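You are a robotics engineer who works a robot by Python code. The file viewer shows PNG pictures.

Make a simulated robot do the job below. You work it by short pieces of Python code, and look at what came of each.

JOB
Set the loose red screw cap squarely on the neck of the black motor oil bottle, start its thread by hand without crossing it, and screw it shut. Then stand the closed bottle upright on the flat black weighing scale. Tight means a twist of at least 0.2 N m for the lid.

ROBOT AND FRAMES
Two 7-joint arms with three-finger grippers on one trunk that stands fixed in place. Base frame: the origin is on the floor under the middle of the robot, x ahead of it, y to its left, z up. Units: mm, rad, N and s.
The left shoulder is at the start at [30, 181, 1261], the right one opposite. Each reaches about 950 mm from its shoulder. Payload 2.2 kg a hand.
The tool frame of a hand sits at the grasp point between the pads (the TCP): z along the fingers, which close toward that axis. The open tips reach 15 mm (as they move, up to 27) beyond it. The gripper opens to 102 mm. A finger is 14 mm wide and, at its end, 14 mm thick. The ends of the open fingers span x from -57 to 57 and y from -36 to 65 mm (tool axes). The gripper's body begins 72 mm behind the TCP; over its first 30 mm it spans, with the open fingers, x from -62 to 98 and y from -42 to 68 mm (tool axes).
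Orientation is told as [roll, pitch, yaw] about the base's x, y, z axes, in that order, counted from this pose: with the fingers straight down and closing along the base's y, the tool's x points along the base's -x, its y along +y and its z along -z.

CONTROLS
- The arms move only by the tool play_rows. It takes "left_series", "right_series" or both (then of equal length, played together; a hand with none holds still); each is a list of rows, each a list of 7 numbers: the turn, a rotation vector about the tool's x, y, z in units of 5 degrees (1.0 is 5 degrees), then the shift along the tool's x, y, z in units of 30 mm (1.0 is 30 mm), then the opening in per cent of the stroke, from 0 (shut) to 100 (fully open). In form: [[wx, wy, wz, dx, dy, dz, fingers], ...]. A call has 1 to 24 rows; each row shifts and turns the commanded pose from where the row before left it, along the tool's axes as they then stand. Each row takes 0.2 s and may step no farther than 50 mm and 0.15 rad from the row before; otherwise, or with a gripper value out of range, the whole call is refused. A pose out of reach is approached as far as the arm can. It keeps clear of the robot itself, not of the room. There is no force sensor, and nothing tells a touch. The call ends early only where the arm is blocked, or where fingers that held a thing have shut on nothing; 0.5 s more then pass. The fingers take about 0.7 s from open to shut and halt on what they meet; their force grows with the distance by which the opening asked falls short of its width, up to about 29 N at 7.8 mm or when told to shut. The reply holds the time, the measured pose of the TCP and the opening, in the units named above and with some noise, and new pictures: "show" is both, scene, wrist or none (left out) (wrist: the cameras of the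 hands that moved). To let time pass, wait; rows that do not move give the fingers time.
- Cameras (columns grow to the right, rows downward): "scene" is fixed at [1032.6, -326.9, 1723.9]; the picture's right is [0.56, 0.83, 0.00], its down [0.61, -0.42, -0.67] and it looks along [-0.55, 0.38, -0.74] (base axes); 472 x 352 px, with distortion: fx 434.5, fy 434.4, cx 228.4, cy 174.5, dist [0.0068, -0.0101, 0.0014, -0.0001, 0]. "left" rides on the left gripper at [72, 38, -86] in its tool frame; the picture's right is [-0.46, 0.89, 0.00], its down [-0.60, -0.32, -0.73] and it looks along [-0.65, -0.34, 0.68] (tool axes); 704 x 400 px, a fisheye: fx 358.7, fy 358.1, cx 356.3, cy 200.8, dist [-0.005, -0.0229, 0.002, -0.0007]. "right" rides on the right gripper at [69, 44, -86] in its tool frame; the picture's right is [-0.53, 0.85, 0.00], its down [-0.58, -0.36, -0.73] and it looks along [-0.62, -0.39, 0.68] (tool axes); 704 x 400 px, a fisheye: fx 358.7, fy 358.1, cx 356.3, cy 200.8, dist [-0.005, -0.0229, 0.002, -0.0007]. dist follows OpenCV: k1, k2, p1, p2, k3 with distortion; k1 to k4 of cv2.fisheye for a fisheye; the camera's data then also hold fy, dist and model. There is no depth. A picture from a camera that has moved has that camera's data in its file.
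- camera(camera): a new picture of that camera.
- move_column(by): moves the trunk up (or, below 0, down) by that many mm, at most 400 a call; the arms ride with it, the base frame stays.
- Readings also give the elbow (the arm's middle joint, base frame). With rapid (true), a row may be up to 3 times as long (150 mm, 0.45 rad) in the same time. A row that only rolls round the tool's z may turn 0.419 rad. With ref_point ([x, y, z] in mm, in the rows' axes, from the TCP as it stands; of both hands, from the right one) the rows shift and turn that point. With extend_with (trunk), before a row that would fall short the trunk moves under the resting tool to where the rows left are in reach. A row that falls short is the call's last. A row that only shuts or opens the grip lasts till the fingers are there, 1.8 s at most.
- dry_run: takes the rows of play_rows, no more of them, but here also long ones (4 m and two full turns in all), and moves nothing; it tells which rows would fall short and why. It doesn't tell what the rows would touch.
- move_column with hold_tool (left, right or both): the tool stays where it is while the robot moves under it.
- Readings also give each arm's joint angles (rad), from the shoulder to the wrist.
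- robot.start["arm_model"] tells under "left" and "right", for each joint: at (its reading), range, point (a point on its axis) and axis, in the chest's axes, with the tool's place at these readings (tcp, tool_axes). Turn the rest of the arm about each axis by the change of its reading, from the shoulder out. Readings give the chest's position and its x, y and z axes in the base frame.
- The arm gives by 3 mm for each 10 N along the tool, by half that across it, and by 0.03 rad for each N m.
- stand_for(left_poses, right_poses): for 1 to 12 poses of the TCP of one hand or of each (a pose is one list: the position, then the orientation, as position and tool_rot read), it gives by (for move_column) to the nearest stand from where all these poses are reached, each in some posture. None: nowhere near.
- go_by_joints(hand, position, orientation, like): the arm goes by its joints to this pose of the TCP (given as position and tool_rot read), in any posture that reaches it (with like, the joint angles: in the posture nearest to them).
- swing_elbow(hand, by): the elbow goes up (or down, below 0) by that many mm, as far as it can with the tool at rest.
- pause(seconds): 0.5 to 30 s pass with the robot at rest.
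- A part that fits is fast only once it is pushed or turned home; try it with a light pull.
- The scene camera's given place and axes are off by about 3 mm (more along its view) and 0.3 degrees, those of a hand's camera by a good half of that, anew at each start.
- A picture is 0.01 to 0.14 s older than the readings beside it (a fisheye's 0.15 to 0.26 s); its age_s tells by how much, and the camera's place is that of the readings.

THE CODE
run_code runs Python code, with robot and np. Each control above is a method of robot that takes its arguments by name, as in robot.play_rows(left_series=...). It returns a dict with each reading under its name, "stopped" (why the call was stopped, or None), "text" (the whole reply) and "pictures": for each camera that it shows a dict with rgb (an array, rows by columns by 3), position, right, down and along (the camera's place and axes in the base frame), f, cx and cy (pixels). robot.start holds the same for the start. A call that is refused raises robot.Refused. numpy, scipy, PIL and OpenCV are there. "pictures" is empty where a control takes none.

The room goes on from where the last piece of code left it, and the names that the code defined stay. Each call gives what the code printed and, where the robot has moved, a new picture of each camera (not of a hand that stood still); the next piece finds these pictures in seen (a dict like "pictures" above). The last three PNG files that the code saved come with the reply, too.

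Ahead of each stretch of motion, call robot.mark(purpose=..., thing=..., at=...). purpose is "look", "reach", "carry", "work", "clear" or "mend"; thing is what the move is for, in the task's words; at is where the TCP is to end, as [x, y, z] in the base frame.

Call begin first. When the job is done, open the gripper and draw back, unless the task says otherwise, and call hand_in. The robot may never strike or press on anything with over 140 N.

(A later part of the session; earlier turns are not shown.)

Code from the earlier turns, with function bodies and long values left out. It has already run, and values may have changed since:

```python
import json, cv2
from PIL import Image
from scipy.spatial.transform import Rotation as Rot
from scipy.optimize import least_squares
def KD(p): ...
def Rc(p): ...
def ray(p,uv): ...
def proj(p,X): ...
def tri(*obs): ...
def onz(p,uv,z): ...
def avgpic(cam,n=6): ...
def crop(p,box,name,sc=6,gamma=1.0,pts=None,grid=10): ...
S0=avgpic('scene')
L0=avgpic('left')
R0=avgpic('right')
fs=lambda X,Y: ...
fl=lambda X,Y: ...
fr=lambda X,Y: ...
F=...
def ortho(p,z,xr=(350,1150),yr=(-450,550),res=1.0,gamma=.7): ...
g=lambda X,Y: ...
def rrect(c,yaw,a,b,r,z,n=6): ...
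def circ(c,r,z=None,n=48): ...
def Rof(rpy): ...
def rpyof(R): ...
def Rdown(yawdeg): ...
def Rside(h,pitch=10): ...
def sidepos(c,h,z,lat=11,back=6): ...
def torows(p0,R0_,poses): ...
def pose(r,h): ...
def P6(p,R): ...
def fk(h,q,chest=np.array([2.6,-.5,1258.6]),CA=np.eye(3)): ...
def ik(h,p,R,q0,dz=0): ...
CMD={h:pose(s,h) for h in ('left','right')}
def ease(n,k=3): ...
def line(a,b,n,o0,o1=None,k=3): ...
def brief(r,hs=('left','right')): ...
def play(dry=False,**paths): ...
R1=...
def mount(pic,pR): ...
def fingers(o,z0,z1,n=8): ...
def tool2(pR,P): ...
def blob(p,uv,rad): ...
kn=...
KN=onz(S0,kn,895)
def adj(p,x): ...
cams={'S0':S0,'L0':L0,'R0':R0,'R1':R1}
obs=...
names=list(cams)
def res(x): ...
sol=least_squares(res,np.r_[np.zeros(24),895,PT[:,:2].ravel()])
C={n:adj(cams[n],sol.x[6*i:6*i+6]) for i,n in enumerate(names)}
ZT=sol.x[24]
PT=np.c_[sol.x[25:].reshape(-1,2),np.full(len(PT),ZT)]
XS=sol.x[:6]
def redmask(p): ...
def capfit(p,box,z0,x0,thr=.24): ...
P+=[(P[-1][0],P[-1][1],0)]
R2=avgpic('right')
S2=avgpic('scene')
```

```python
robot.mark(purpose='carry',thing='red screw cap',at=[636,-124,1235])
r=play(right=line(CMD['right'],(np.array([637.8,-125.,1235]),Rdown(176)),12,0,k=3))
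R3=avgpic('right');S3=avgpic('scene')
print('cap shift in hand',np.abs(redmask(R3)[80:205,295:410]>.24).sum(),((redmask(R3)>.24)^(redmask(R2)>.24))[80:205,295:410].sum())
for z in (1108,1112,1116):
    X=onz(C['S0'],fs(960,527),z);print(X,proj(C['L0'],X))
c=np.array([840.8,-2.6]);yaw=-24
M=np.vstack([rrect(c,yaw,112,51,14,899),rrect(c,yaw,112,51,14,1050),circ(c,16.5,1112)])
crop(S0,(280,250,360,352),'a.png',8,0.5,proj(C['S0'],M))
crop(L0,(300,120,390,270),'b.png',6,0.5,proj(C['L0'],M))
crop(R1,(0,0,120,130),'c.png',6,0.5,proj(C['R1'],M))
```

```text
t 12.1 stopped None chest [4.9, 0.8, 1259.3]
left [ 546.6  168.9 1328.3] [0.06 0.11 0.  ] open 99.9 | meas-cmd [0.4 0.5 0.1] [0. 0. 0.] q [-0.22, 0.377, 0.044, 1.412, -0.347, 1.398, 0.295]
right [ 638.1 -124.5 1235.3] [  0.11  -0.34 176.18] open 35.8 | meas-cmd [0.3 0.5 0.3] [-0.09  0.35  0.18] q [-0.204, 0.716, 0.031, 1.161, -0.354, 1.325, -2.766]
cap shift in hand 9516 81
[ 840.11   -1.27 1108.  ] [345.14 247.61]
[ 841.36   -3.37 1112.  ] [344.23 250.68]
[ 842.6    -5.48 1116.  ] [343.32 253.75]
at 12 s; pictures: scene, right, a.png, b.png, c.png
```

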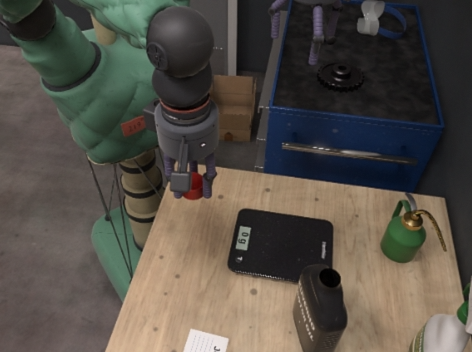

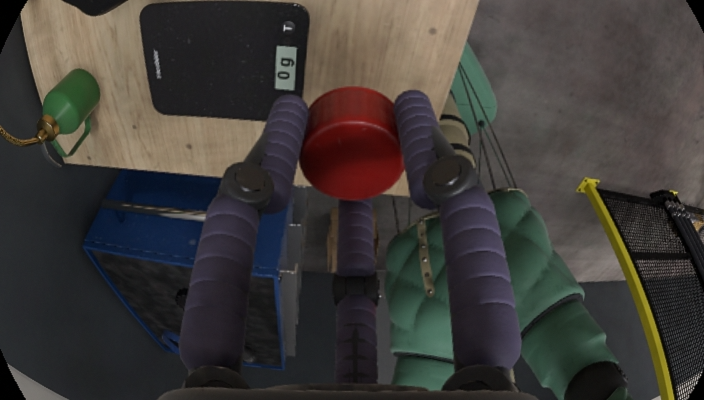

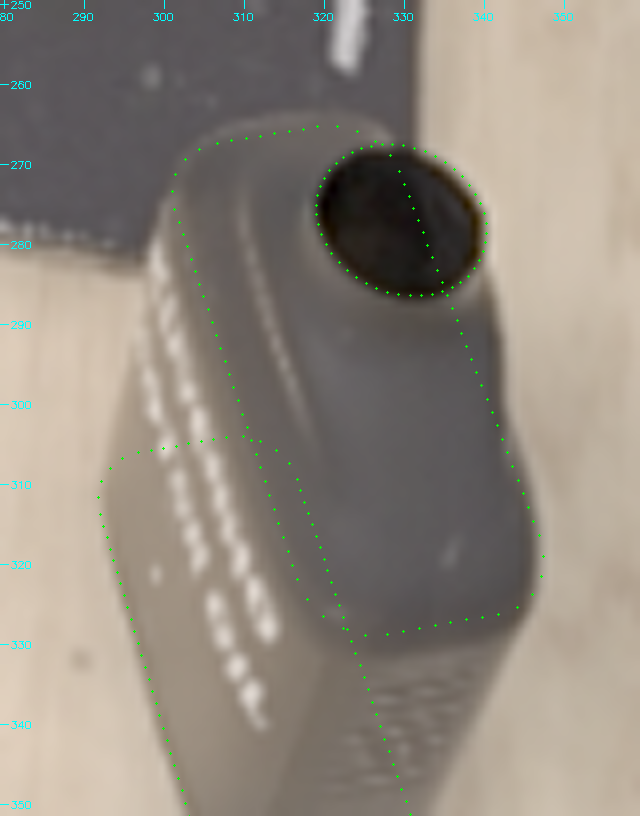

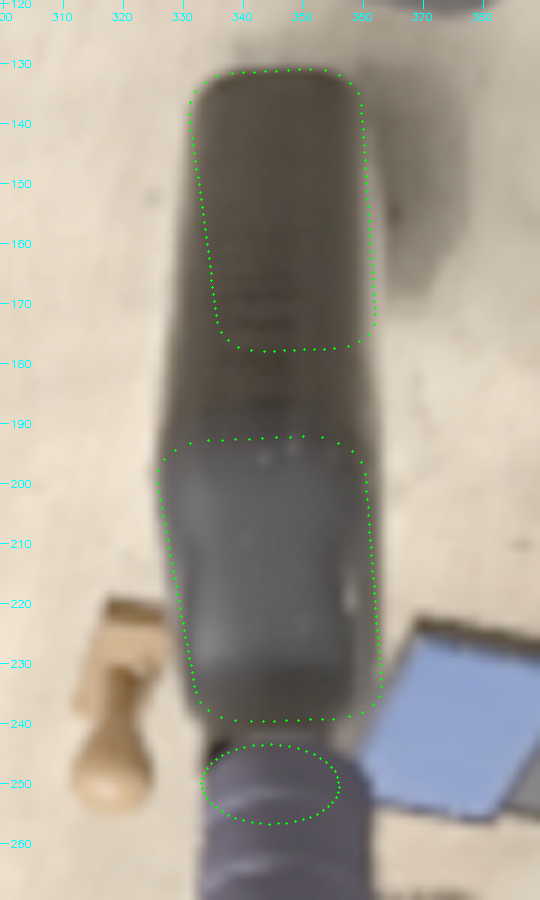

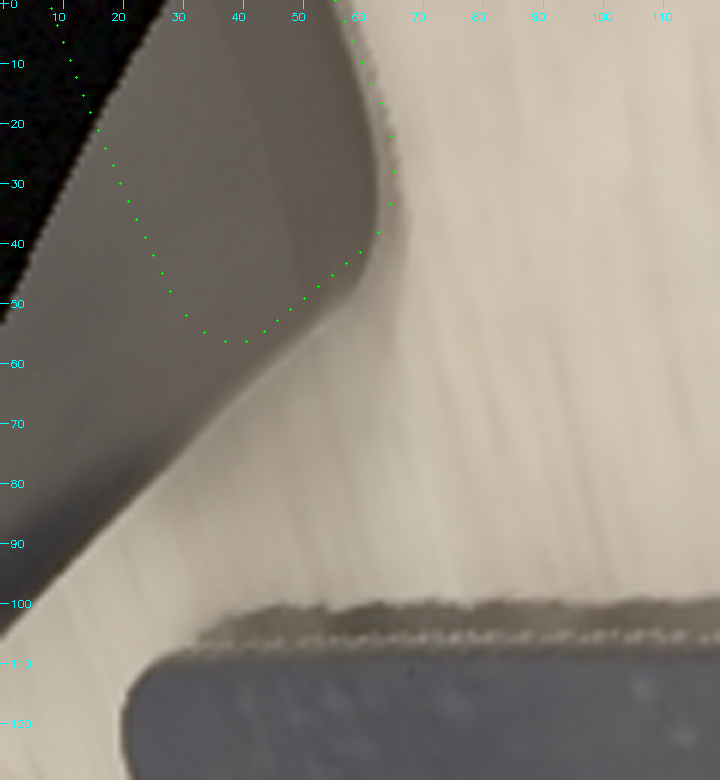

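```python
BC=np.array([840.8,-2.6]);BH=-24
CMD['left']=pose(r,'left')
pre=(sidepos(BC,BH,1006,8,112),Rside(BH))
q0=np.array(r['left_joint angles']);q1,_=ik('left',*pre,q0,0)
pl,Rl=CMD['left'];off=pl-fk('left',q0)[0];dR=Rot.from_matrix(Rl@fk('left',q0)[1].T).as_rotvec()
ctrl=pre[0]+np.array([-70,30,70])
path=[]
for t in ease(24,3):
    pt=(1-t)**2*pl+2*t*(1-t)*(0.5*ctrl+0.25*(pl+pre[0]))+t*t*pre[0]
    qn=q0+(q1-q0)*t
    so=least_squares(lambda a:np.r_[fk('left',np.r_[a,qn[4:]])[0]+off*(1-t)-pt,3*(a-qn[:4])],qn[:4])
    R=Rot.from_rotvec(dR*(1-t)).as_matrix()@fk('left',np.r_[so.x,qn[4:]])[1];U,_,Vt=np.linalg.svd(R)
    path.append((pt,U@Vt,100))
path[-1]=(pre[0],pre[1],100)
rows=np.array(torows(*CMD['left'],path));print(np.linalg.norm(rows[:,:3],axis=1).max()*np.radians(5),np.linalg.norm(rows[:,3:6],axis=1).max()*30)
HP=np.vstack([fingers(100,-30,15),circ([0,0],46,-72),[[98,55,-72],[85,68,-72],[98,55,-105]]])
BM=np.vstack([rrect(BC,BH,112,51,14,z) for z in range(900,1090,20)]+[circ(BC,17,1112)])
from scipy.spatial import cKDTree
T=cKDTree(BM)
print([(int(T.query(tool2(a[:2],HP))[0].min()),int(tool2(a[:2],HP)[:,2].min())) for a in path])
print(play(dry=True,left=path))
print(play(dry=True,left=path[1::2]+[(sidepos(BC,BH,995),Rside(BH),100),(sidepos(BC,BH,1035),Rside(BH),0),(sidepos([637,-124],BH,995),Rside(BH),0)]))
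```

```text
0.10506882516235241 22.559652189141385
[(314, 1307), (304, 1296), (289, 1279), (269, 1257), (251, 1236), (233, 1214), (216, 1193), (200, 1172), (184, 1152), (168, 1132), (154, 1113), (140, 1095), (127, 1076), (115, 1059), (104, 1042), (93, 1027), (81, 1012), (70, 997), (60, 984), (52, 972), (45, 961), (40, 953), (37, 949), (36, 947)]
every row is in reach
every row is in reach
at 12 s; pictures: scene
```

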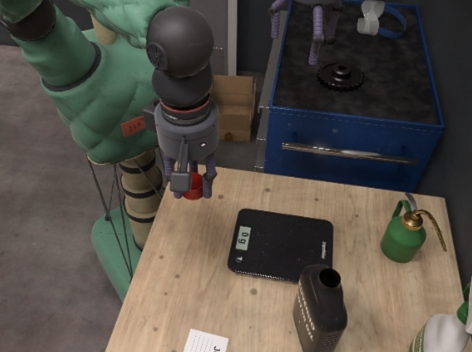

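```python
robot.mark(purpose='reach',thing='black motor oil bottle',at=[float(x) for x in sidepos(BC,BH,995).round()])
r=play(left=path)
L4=avgpic('left');S4=avgpic('scene');R4=avgpic('right')
M=np.vstack([rrect(BC,BH,112,51,14,899),rrect(BC,BH,112,51,14,1050),circ(BC,16.5,1112)])
FP=tool2(pose(r,'left'),fingers(100,-25,13))
crop(L4,(0,0,704,400),'a.png',2,0.6,proj(L4,np.vstack([M,FP])),grid=20)
crop(S4,(220,170,370,352),'b.png',6,0.6,proj(adj(S4,XS),np.vstack([M,FP])))
```

```text
t 18.0 stopped None chest [5.5, 0.6, 1259.3]
left [ 741.2   50.  1006.8] [  78.61  -29.56 -108.29] open 99.9 | meas-cmd [-0.54 -0.26  0.8 ] [-0.09 -0.08  0.04] q [0.07, 0.677, 1.136, 0.78, -0.569, -0.784, -1.086]
right [ 638.4 -124.8 1235.1] [  0.11  -0.34 176.18] open 35.8 | meas-cmd [0.6 0.2 0.1] [-0.09  0.35  0.18] q [-0.204, 0.714, 0.031, 1.162, -0.354, 1.325, -2.766]
at 18 s; pictures: scene, left, a.png, b.png
```

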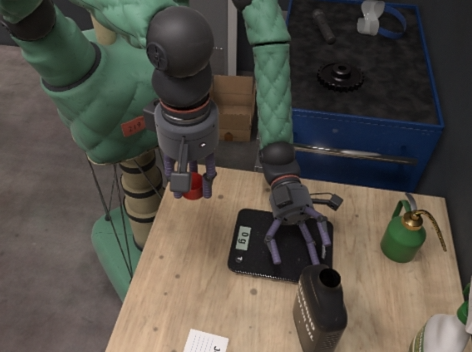

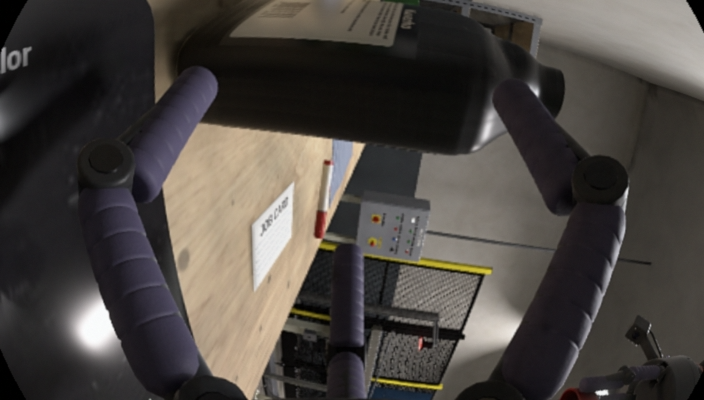

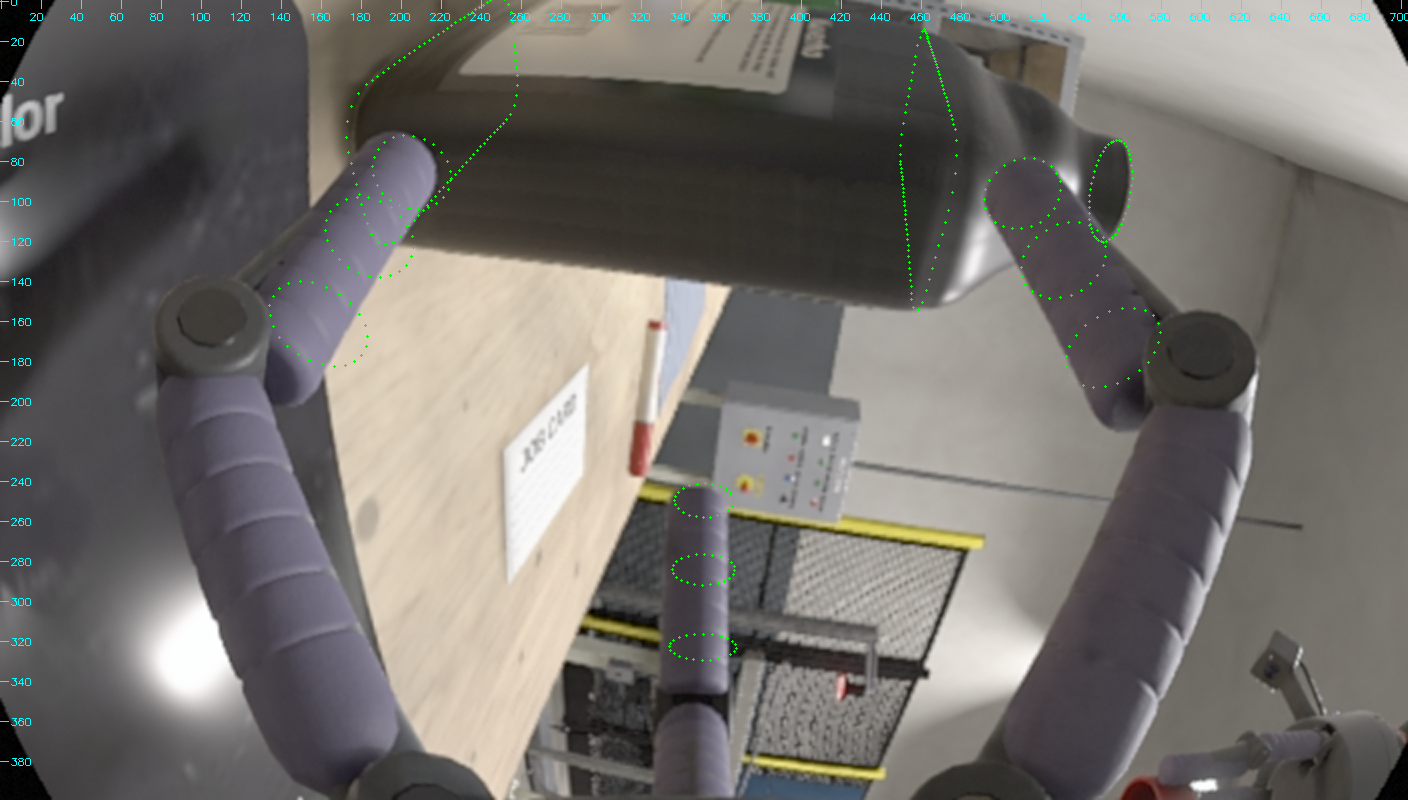

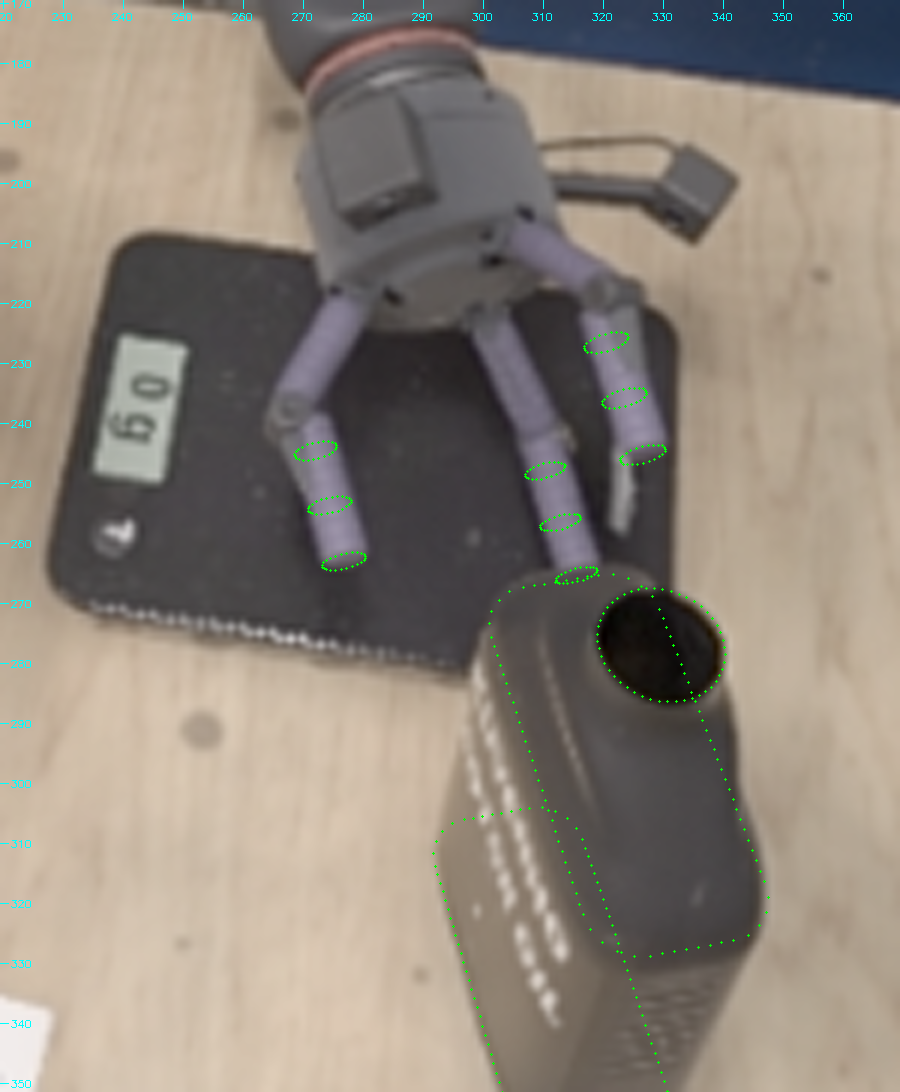

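```python
GL=(sidepos(BC,BH,993,11,7),Rside(BH))
P=line(CMD['left'],GL,9,100,k=3)
P[-2]=P[-2][:2]+(94,);P[-1]=P[-1][:2]+(86,)
P+=[(GL[0],GL[1],0)]
r=play(left=P);rG=r
L5=avgpic('left');S5=avgpic('scene')
crop(L5,(0,0,704,400),'a.png',2,0.6,proj(L5,M),grid=20)
crop(S5,(250,200,380,352),'b.png',6,0.6,proj(adj(S5,XS),M))
```

```text
t 21.5 stopped None chest [5.6, 0.3, 1259.4]
left [836.8  10.  995.2] [  78.27  -29.62 -108.46] open 78.0 | meas-cmd [-2.08 -0.3   2.2 ] [-0.06  0.23 -0.3 ] q [0.002, 1.1, 0.785, 0.503, -0.621, -0.585, -0.951]
right [ 638.5 -125.  1235.1] [  0.11  -0.34 176.18] open 35.8 | meas-cmd [0.7 0.  0.1] [-0.09  0.35  0.18] q [-0.204, 0.712, 0.031, 1.164, -0.354, 1.323, -2.766]
at 22 s; pictures: scene, left, a.png, b.png
```

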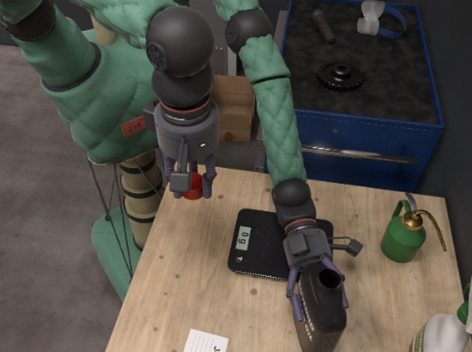

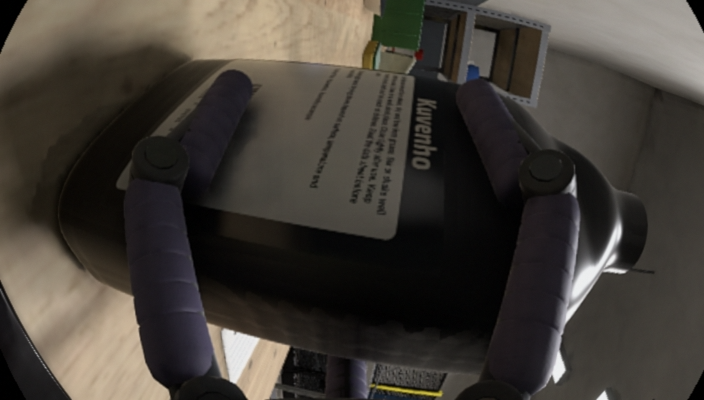

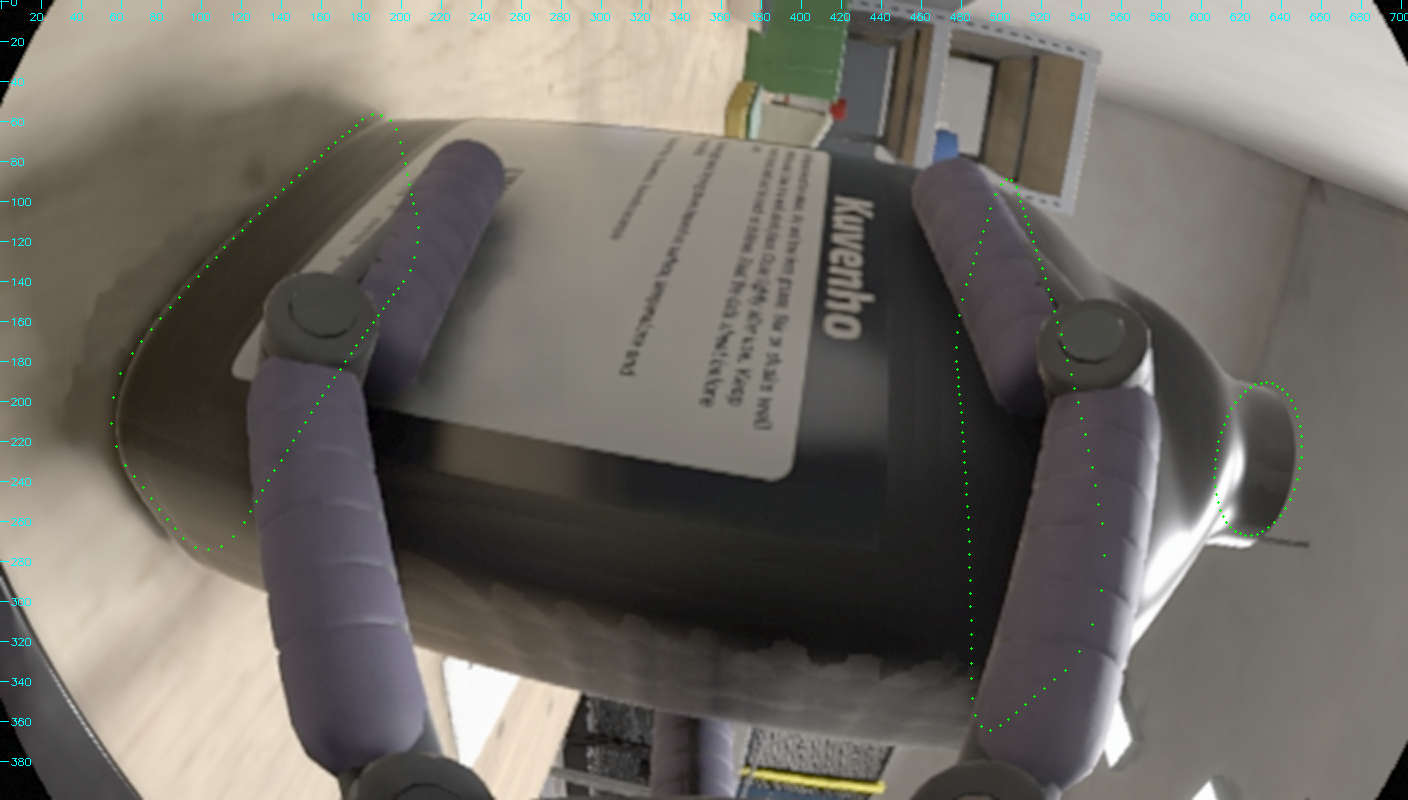

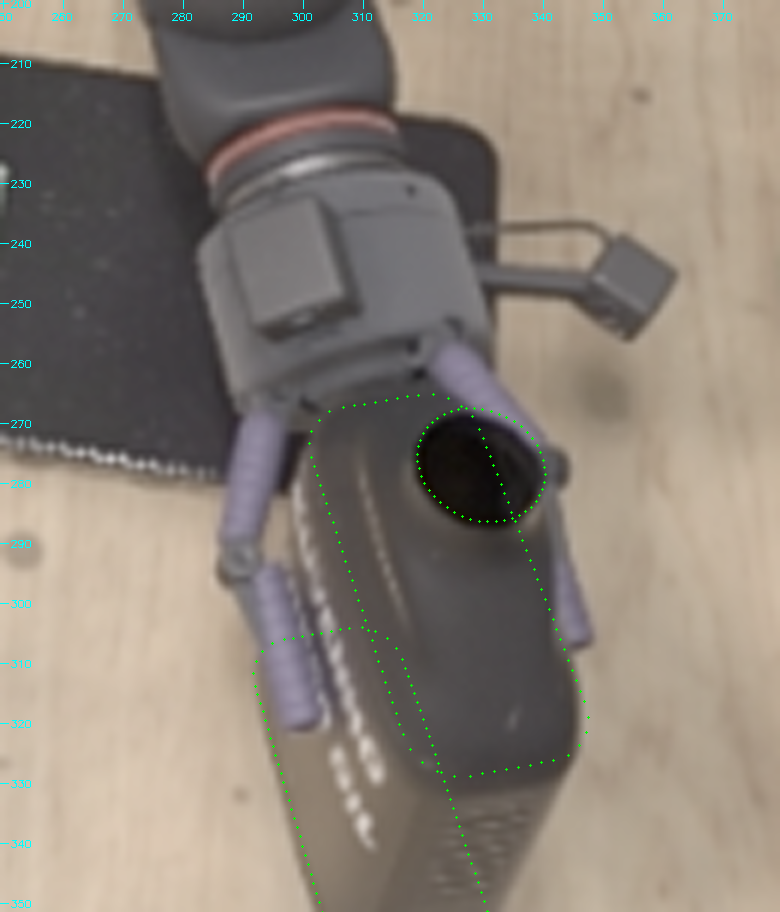

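```python
crop(S5,(280,260,360,352),'a.png',11,0.55)
def rimfit(p,box,z,c0,thr=None):
    g=cv2.resize(p['rgb'].mean(2)[box[1]:box[3],box[0]:box[2]],None,fx=8,fy=8,interpolation=cv2.INTER_CUBIC)
    m=g<thr
    cs=max(cv2.findContours(m.astype(np.uint8),cv2.RETR_EXTERNAL,cv2.CHAIN_APPROX_NONE)[0],key=len)[::4,0]
    cs=(cs+.5)/8-.5+box[:2];X=onz(p,cs,z)
    q=least_squares(lambda x:np.hypot(*(X[:,:2]-x[:2]).T)-x[2],[c0[0],c0[1],16],loss='soft_l1',f_scale=.3);return q.x,q.fun.std()
print(S0['rgb'].mean(2)[277,315:345].round())
for p in (S0,S4,S5): print(rimfit(adj(p,XS),(316,264,344,291),1112,BC,16))
```

```text
[ 31.  32.  38.  47.  21.   1.   1.   2.   2.   3.   3.   3.   3.   2.   2.   2.   2.   2.   4.   6.   5.   7.  10.   9.   7.  62. 151. 151. 147.
 144.]
(array([841.21,  -3.88,  15.88]), np.float64(0.5064304353521807))
(array([841.14,  -3.86,  15.95]), np.float64(0.5425281539859484))
(array([841.69,  -5.06,  16.04]), np.float64(0.5776536979161783))
at 22 s; pictures: a.png
```

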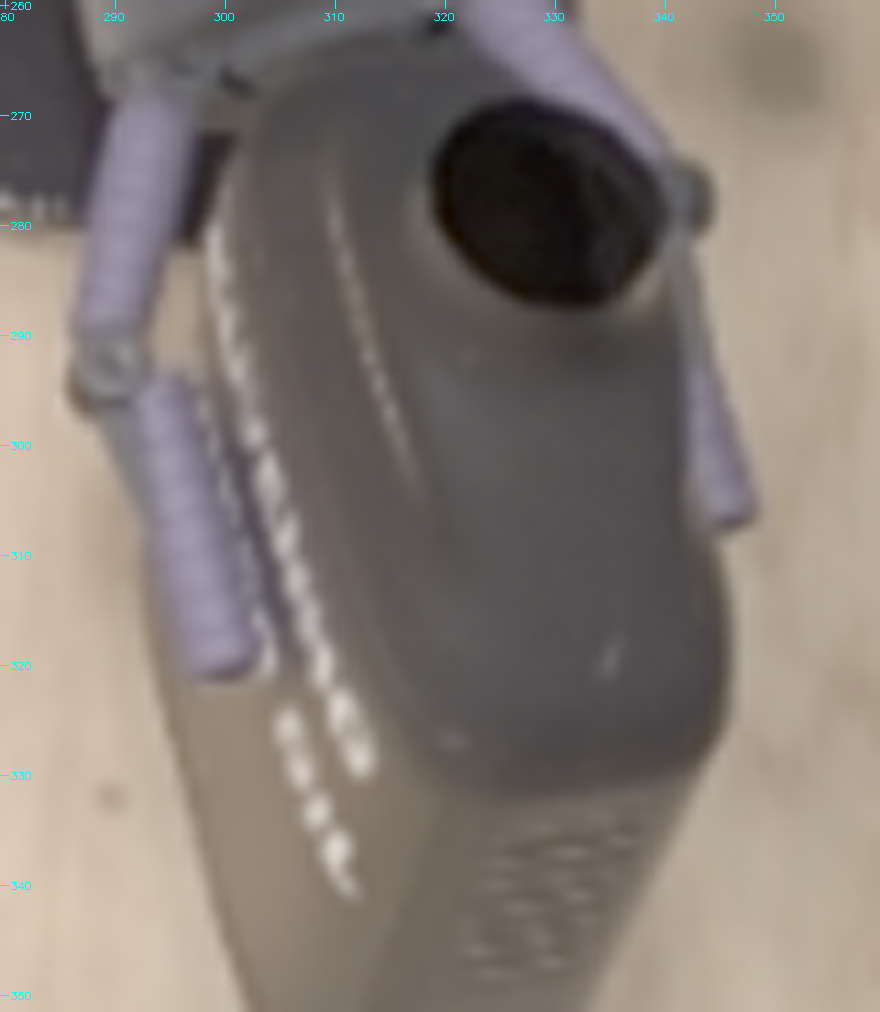

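```python
n_=np.array([-np.sin(np.radians(BH)),np.cos(np.radians(BH)),0]);a_=np.array([n_[1],-n_[0],0])
loc=lambda X:np.array([(X-np.r_[BC,0])@a_,(X-np.r_[BC,0])@n_,X[2]])
def plane_img(p,lat,sh=0):
    A,Z=np.meshgrid(np.arange(60,-60,-.25),np.arange(1060,900,-.25))
    P=np.r_[BC,0]+A.reshape(-1,1)*a_+(lat+sh)*n_+Z.reshape(-1,1)*[0,0,1]
    uv=proj(p,P).reshape(A.shape+(2,)).astype(np.float32)
    return cv2.remap(p['rgb'].mean(2).astype(np.float32),uv[...,0],uv[...,1],cv2.INTER_CUBIC)
ims=[]
for lat in (24,26.5,29):
    a=plane_img(L4,lat);b=plane_img(L5,lat,-.8);ims.append(np.dstack([a,b,b]))
Image.fromarray(np.clip(np.hstack(ims)*2,0,255).astype(np.uint8)).save('a.png')
rr_=78*1.02/2+7
for a in (90,210,330): print(a,loc(tool2(pose(r,'left'),[rr_*np.cos(np.radians(a)),rr_*np.sin(np.radians(a)),0])))
crop(L5,(100,40,600,400),'b.png',3,0.5,proj(L5,tool2(pose(r,'left'),fingers(78,-20,20))))
```

```text
90 [  -1.5    33.34 1035.02]
210 [ -9.02 -36.9  995.32]
330 [-15.82  33.21 955.27]
at 22 s; pictures: a.png, b.png
```

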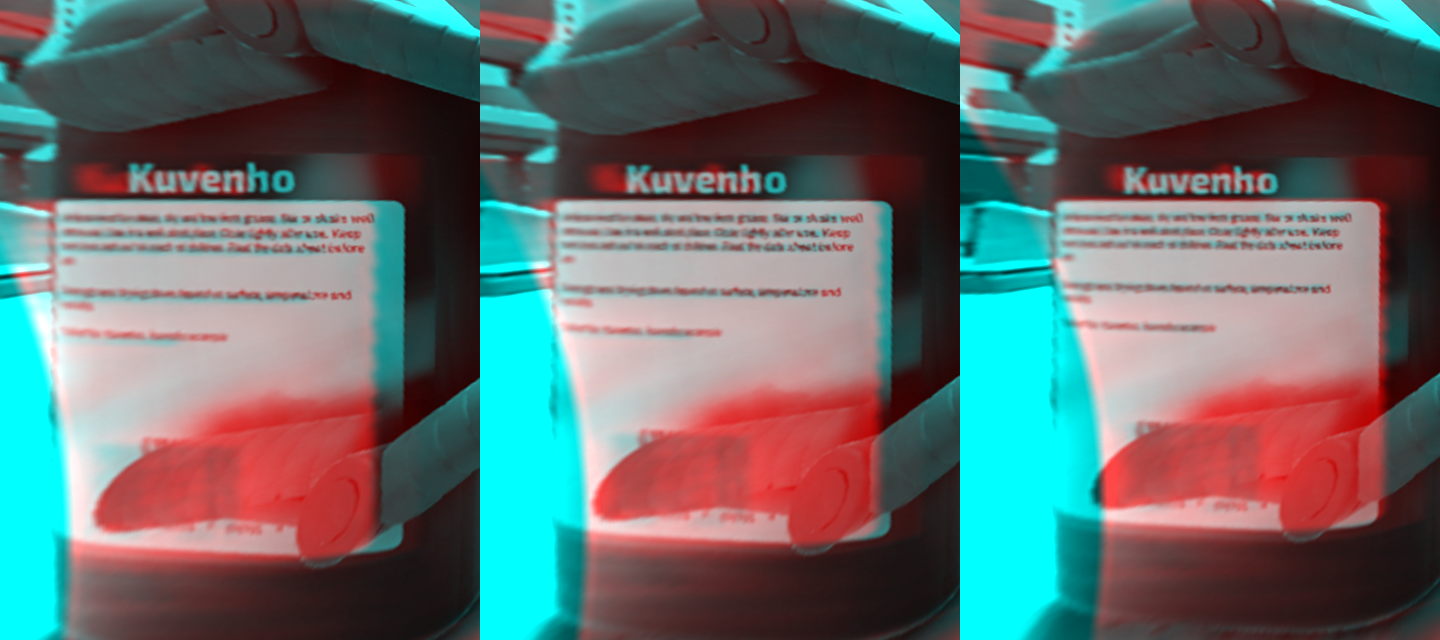

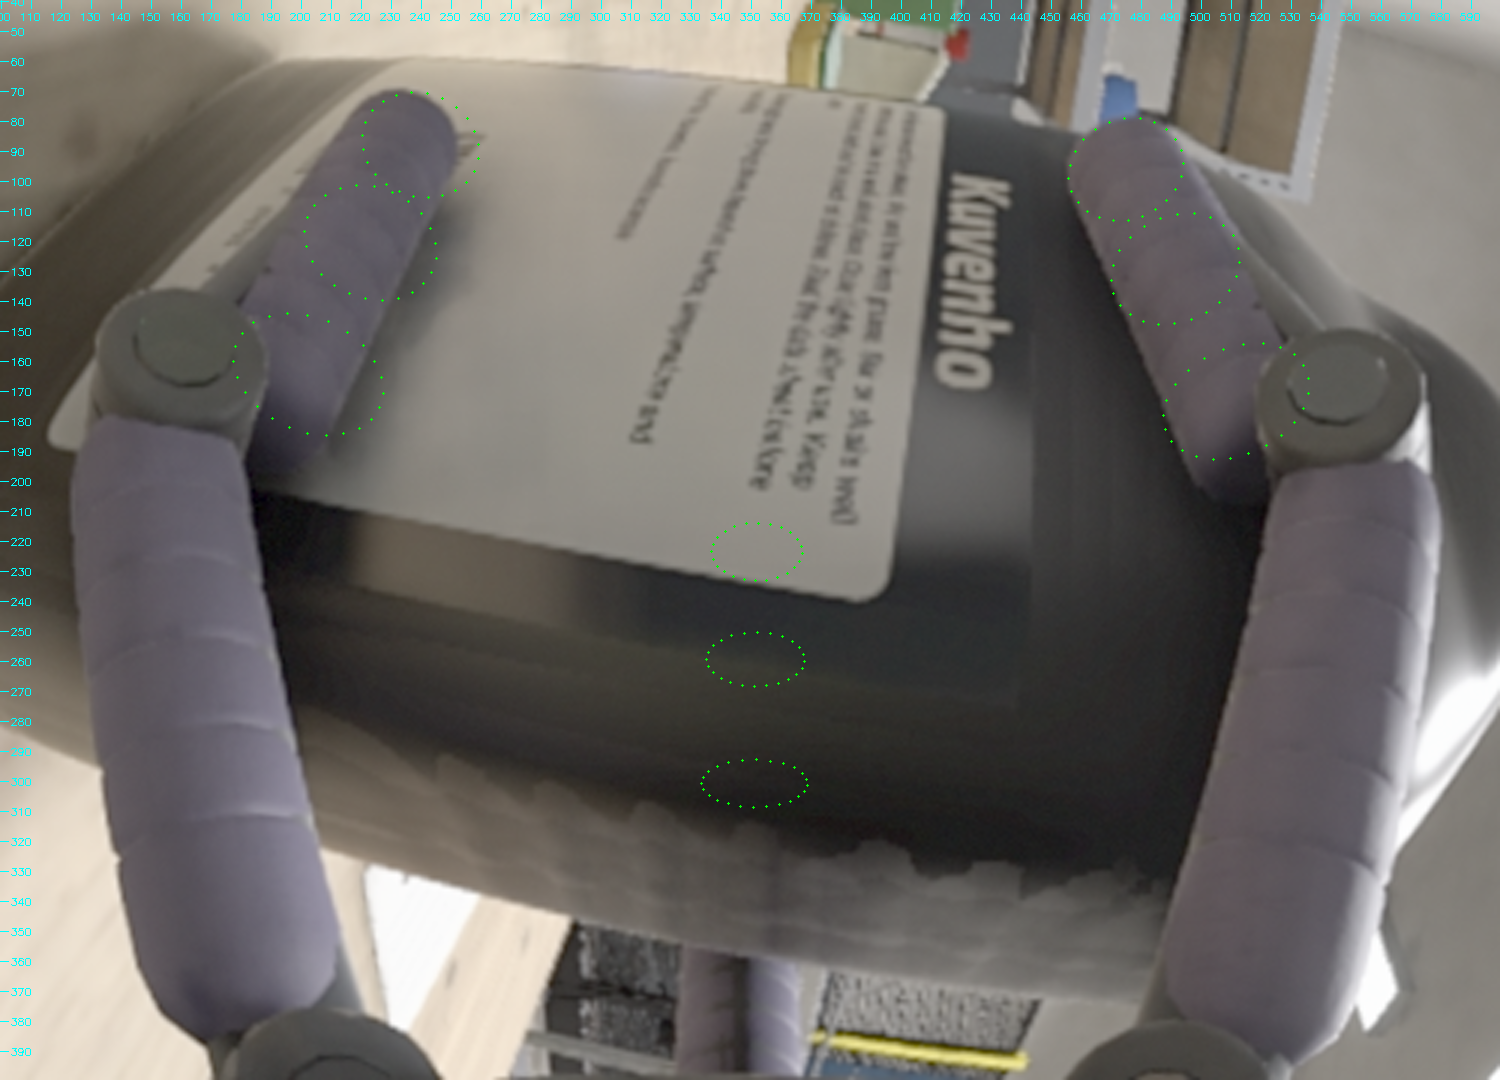

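```python
def curve(pts,R0_,R1_,n,o,k=3):
    from scipy.interpolate import BSpline
    pts=np.array(pts,float);m=len(pts);d=min(2,m-1)
    sp=BSpline(np.r_[[0]*d,np.linspace(0,1,m-d+1),[1]*d],pts,d);u=np.linspace(0,1,400);X=sp(u)
    L=np.r_[0,np.cumsum(np.linalg.norm(np.diff(X,axis=0),axis=1))];w=Rot.from_matrix(R0_.T@R1_).as_rotvec()
    return [(sp(np.interp(t*L[-1],L,u)),R0_@Rot.from_rotvec(w*t).as_matrix(),o) for t in ease(n,k)]
W=np.array([637.,-123.])
GW=(GL[0]+np.r_[W-BC,0],GL[1]);up=np.array([0,0,1.])
P=curve([GL[0],GL[0]+46*up,GW[0]+46*up,GW[0]+16*up],GL[1],GL[1],22,0,k=6)
d=play(dry=True,left=P);print(d)
if 'every row' in d:
    robot.mark(purpose='carry',thing='black motor oil bottle',at=[float(x) for x in GW[0].round()])
    r=play(left=P)
    L6=avgpic('left');S6=avgpic('scene');R6=avgpic('right')
    a=L5['rgb'].mean(2);b=L6['rgb'].mean(2)
    Image.fromarray((255*(np.dstack([a,b,b])/255)**.6).astype(np.uint8)).resize((1408,800)).save('a.png')
    crop(R6,(0,0,704,400),'b.png',2,0.6,grid=20)
```

```text
every row is in reach
t 26.7 stopped None chest [5.3, -1.5, 1259.0]
left [ 631.4 -111.1 1011.6] [  78.55  -29.56 -108.4 ] open 78.0 | meas-cmd [-3.68 -1.    2.6 ] [-0.08 -0.03 -0.1 ] q [-0.286, 0.574, 1.393, 0.838, -0.066, -0.934, -1.358]
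right [ 638.3 -125.  1235.4] [  0.11  -0.34 176.18] open 35.8 | meas-cmd [0.5 0.  0.4] [-0.09  0.35  0.18] q [-0.204, 0.716, 0.031, 1.161, -0.354, 1.325, -2.765]
at 27 s; pictures: scene, left, a.png, b.png
```

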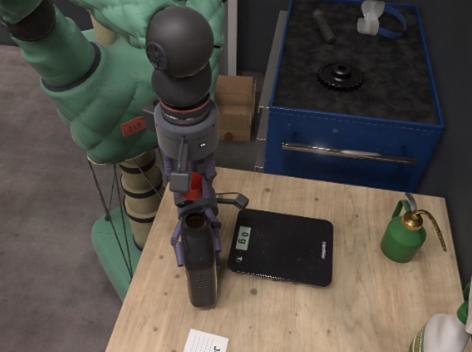

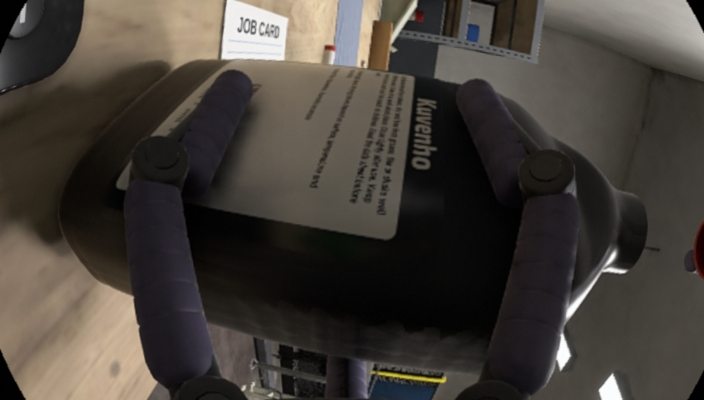

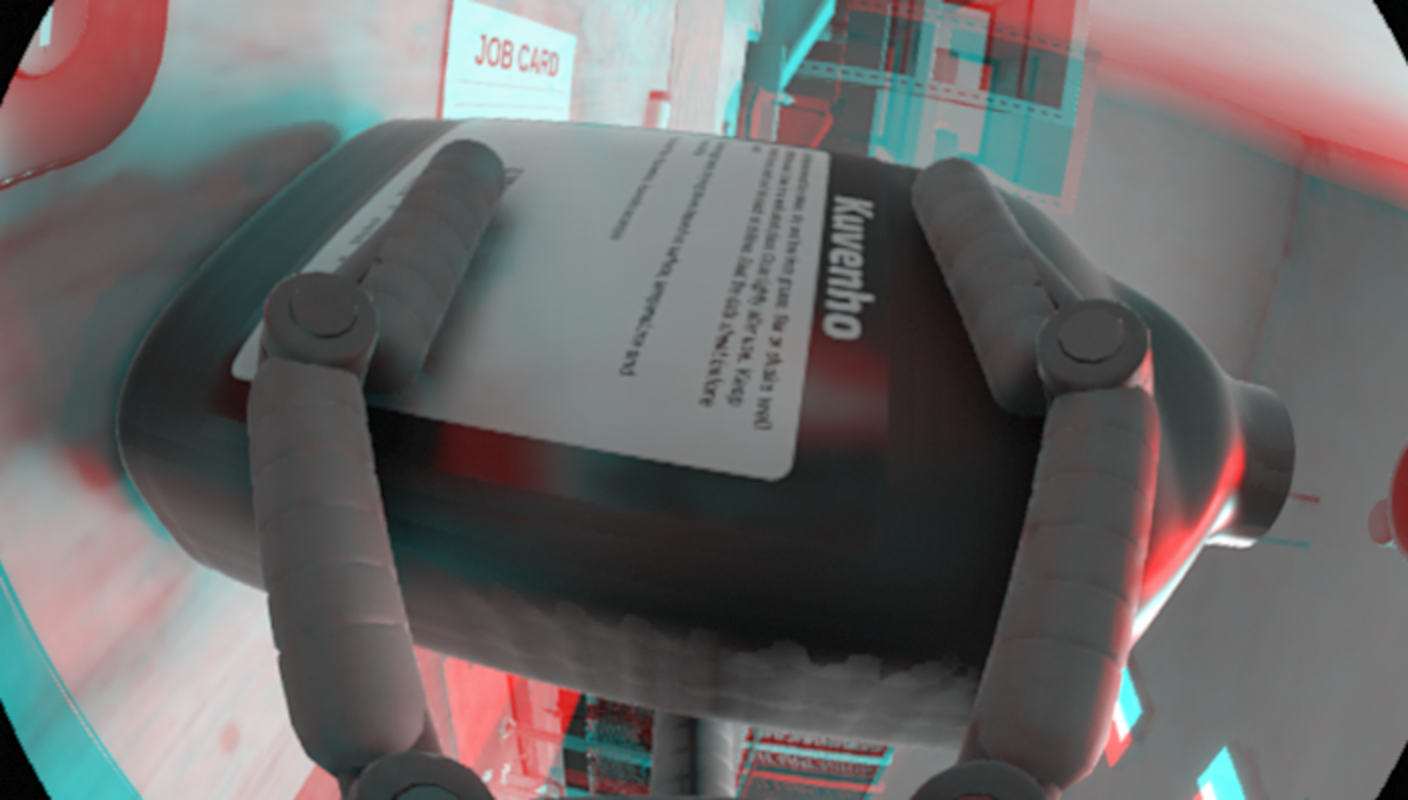

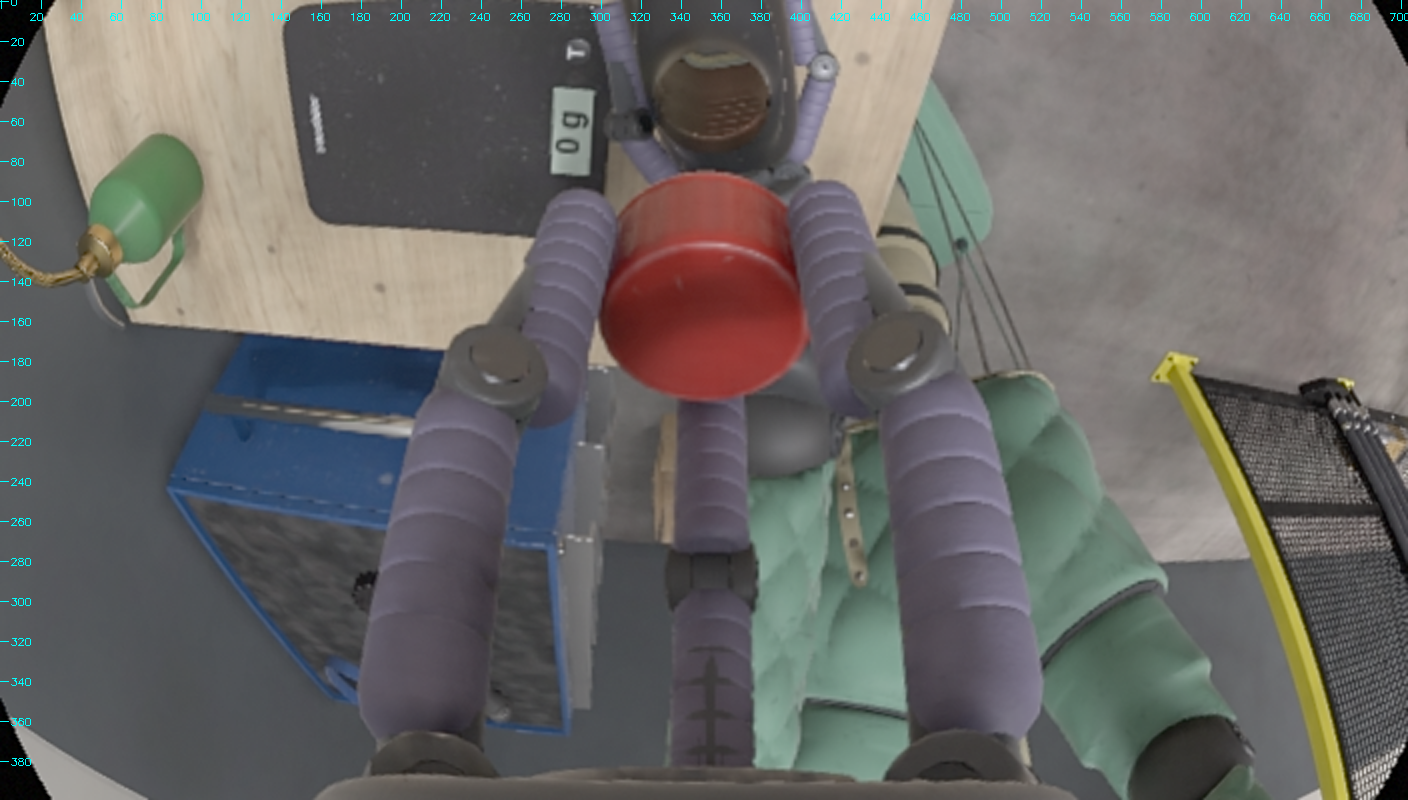

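```python
r=play(left=line(CMD['left'],(CMD['left'][0]-17.2*up,GL[1]),5,0,k=2))
L7=avgpic('left',10);S7=avgpic('scene');R7=avgpic('right',12)
a=L6['rgb'].mean(2);b=L7['rgb'].mean(2)
Image.fromarray((255*(np.dstack([a,b,b])/255)**.6).astype(np.uint8)).resize((1408,800)).save('a.png')
crop(R7,(300,0,410,110),'b.png',10,0.55)
crop(S7,(160,170,260,320),'c.png',7,0.55)
```

```text
t 28.0 stopped None chest [4.1, -1.1, 1259.7]
left [ 633.2 -110.   995.8] [  78.44  -29.68 -108.4 ] open 78.0 | meas-cmd [-1.88  0.1   4.  ] [-0.16  0.1  -0.16] q [-0.272, 0.63, 1.381, 0.806, -0.082, -0.944, -1.353]
right [ 637.6 -124.9 1235.8] [  0.11  -0.29 176.18] open 35.8 | meas-cmd [-0.2  0.1  0.8] [-0.09  0.29  0.18] q [-0.204, 0.716, 0.031, 1.161, -0.354, 1.325, -2.765]
at 28 s; pictures: scene, left, a.png, b.png, c.png
```

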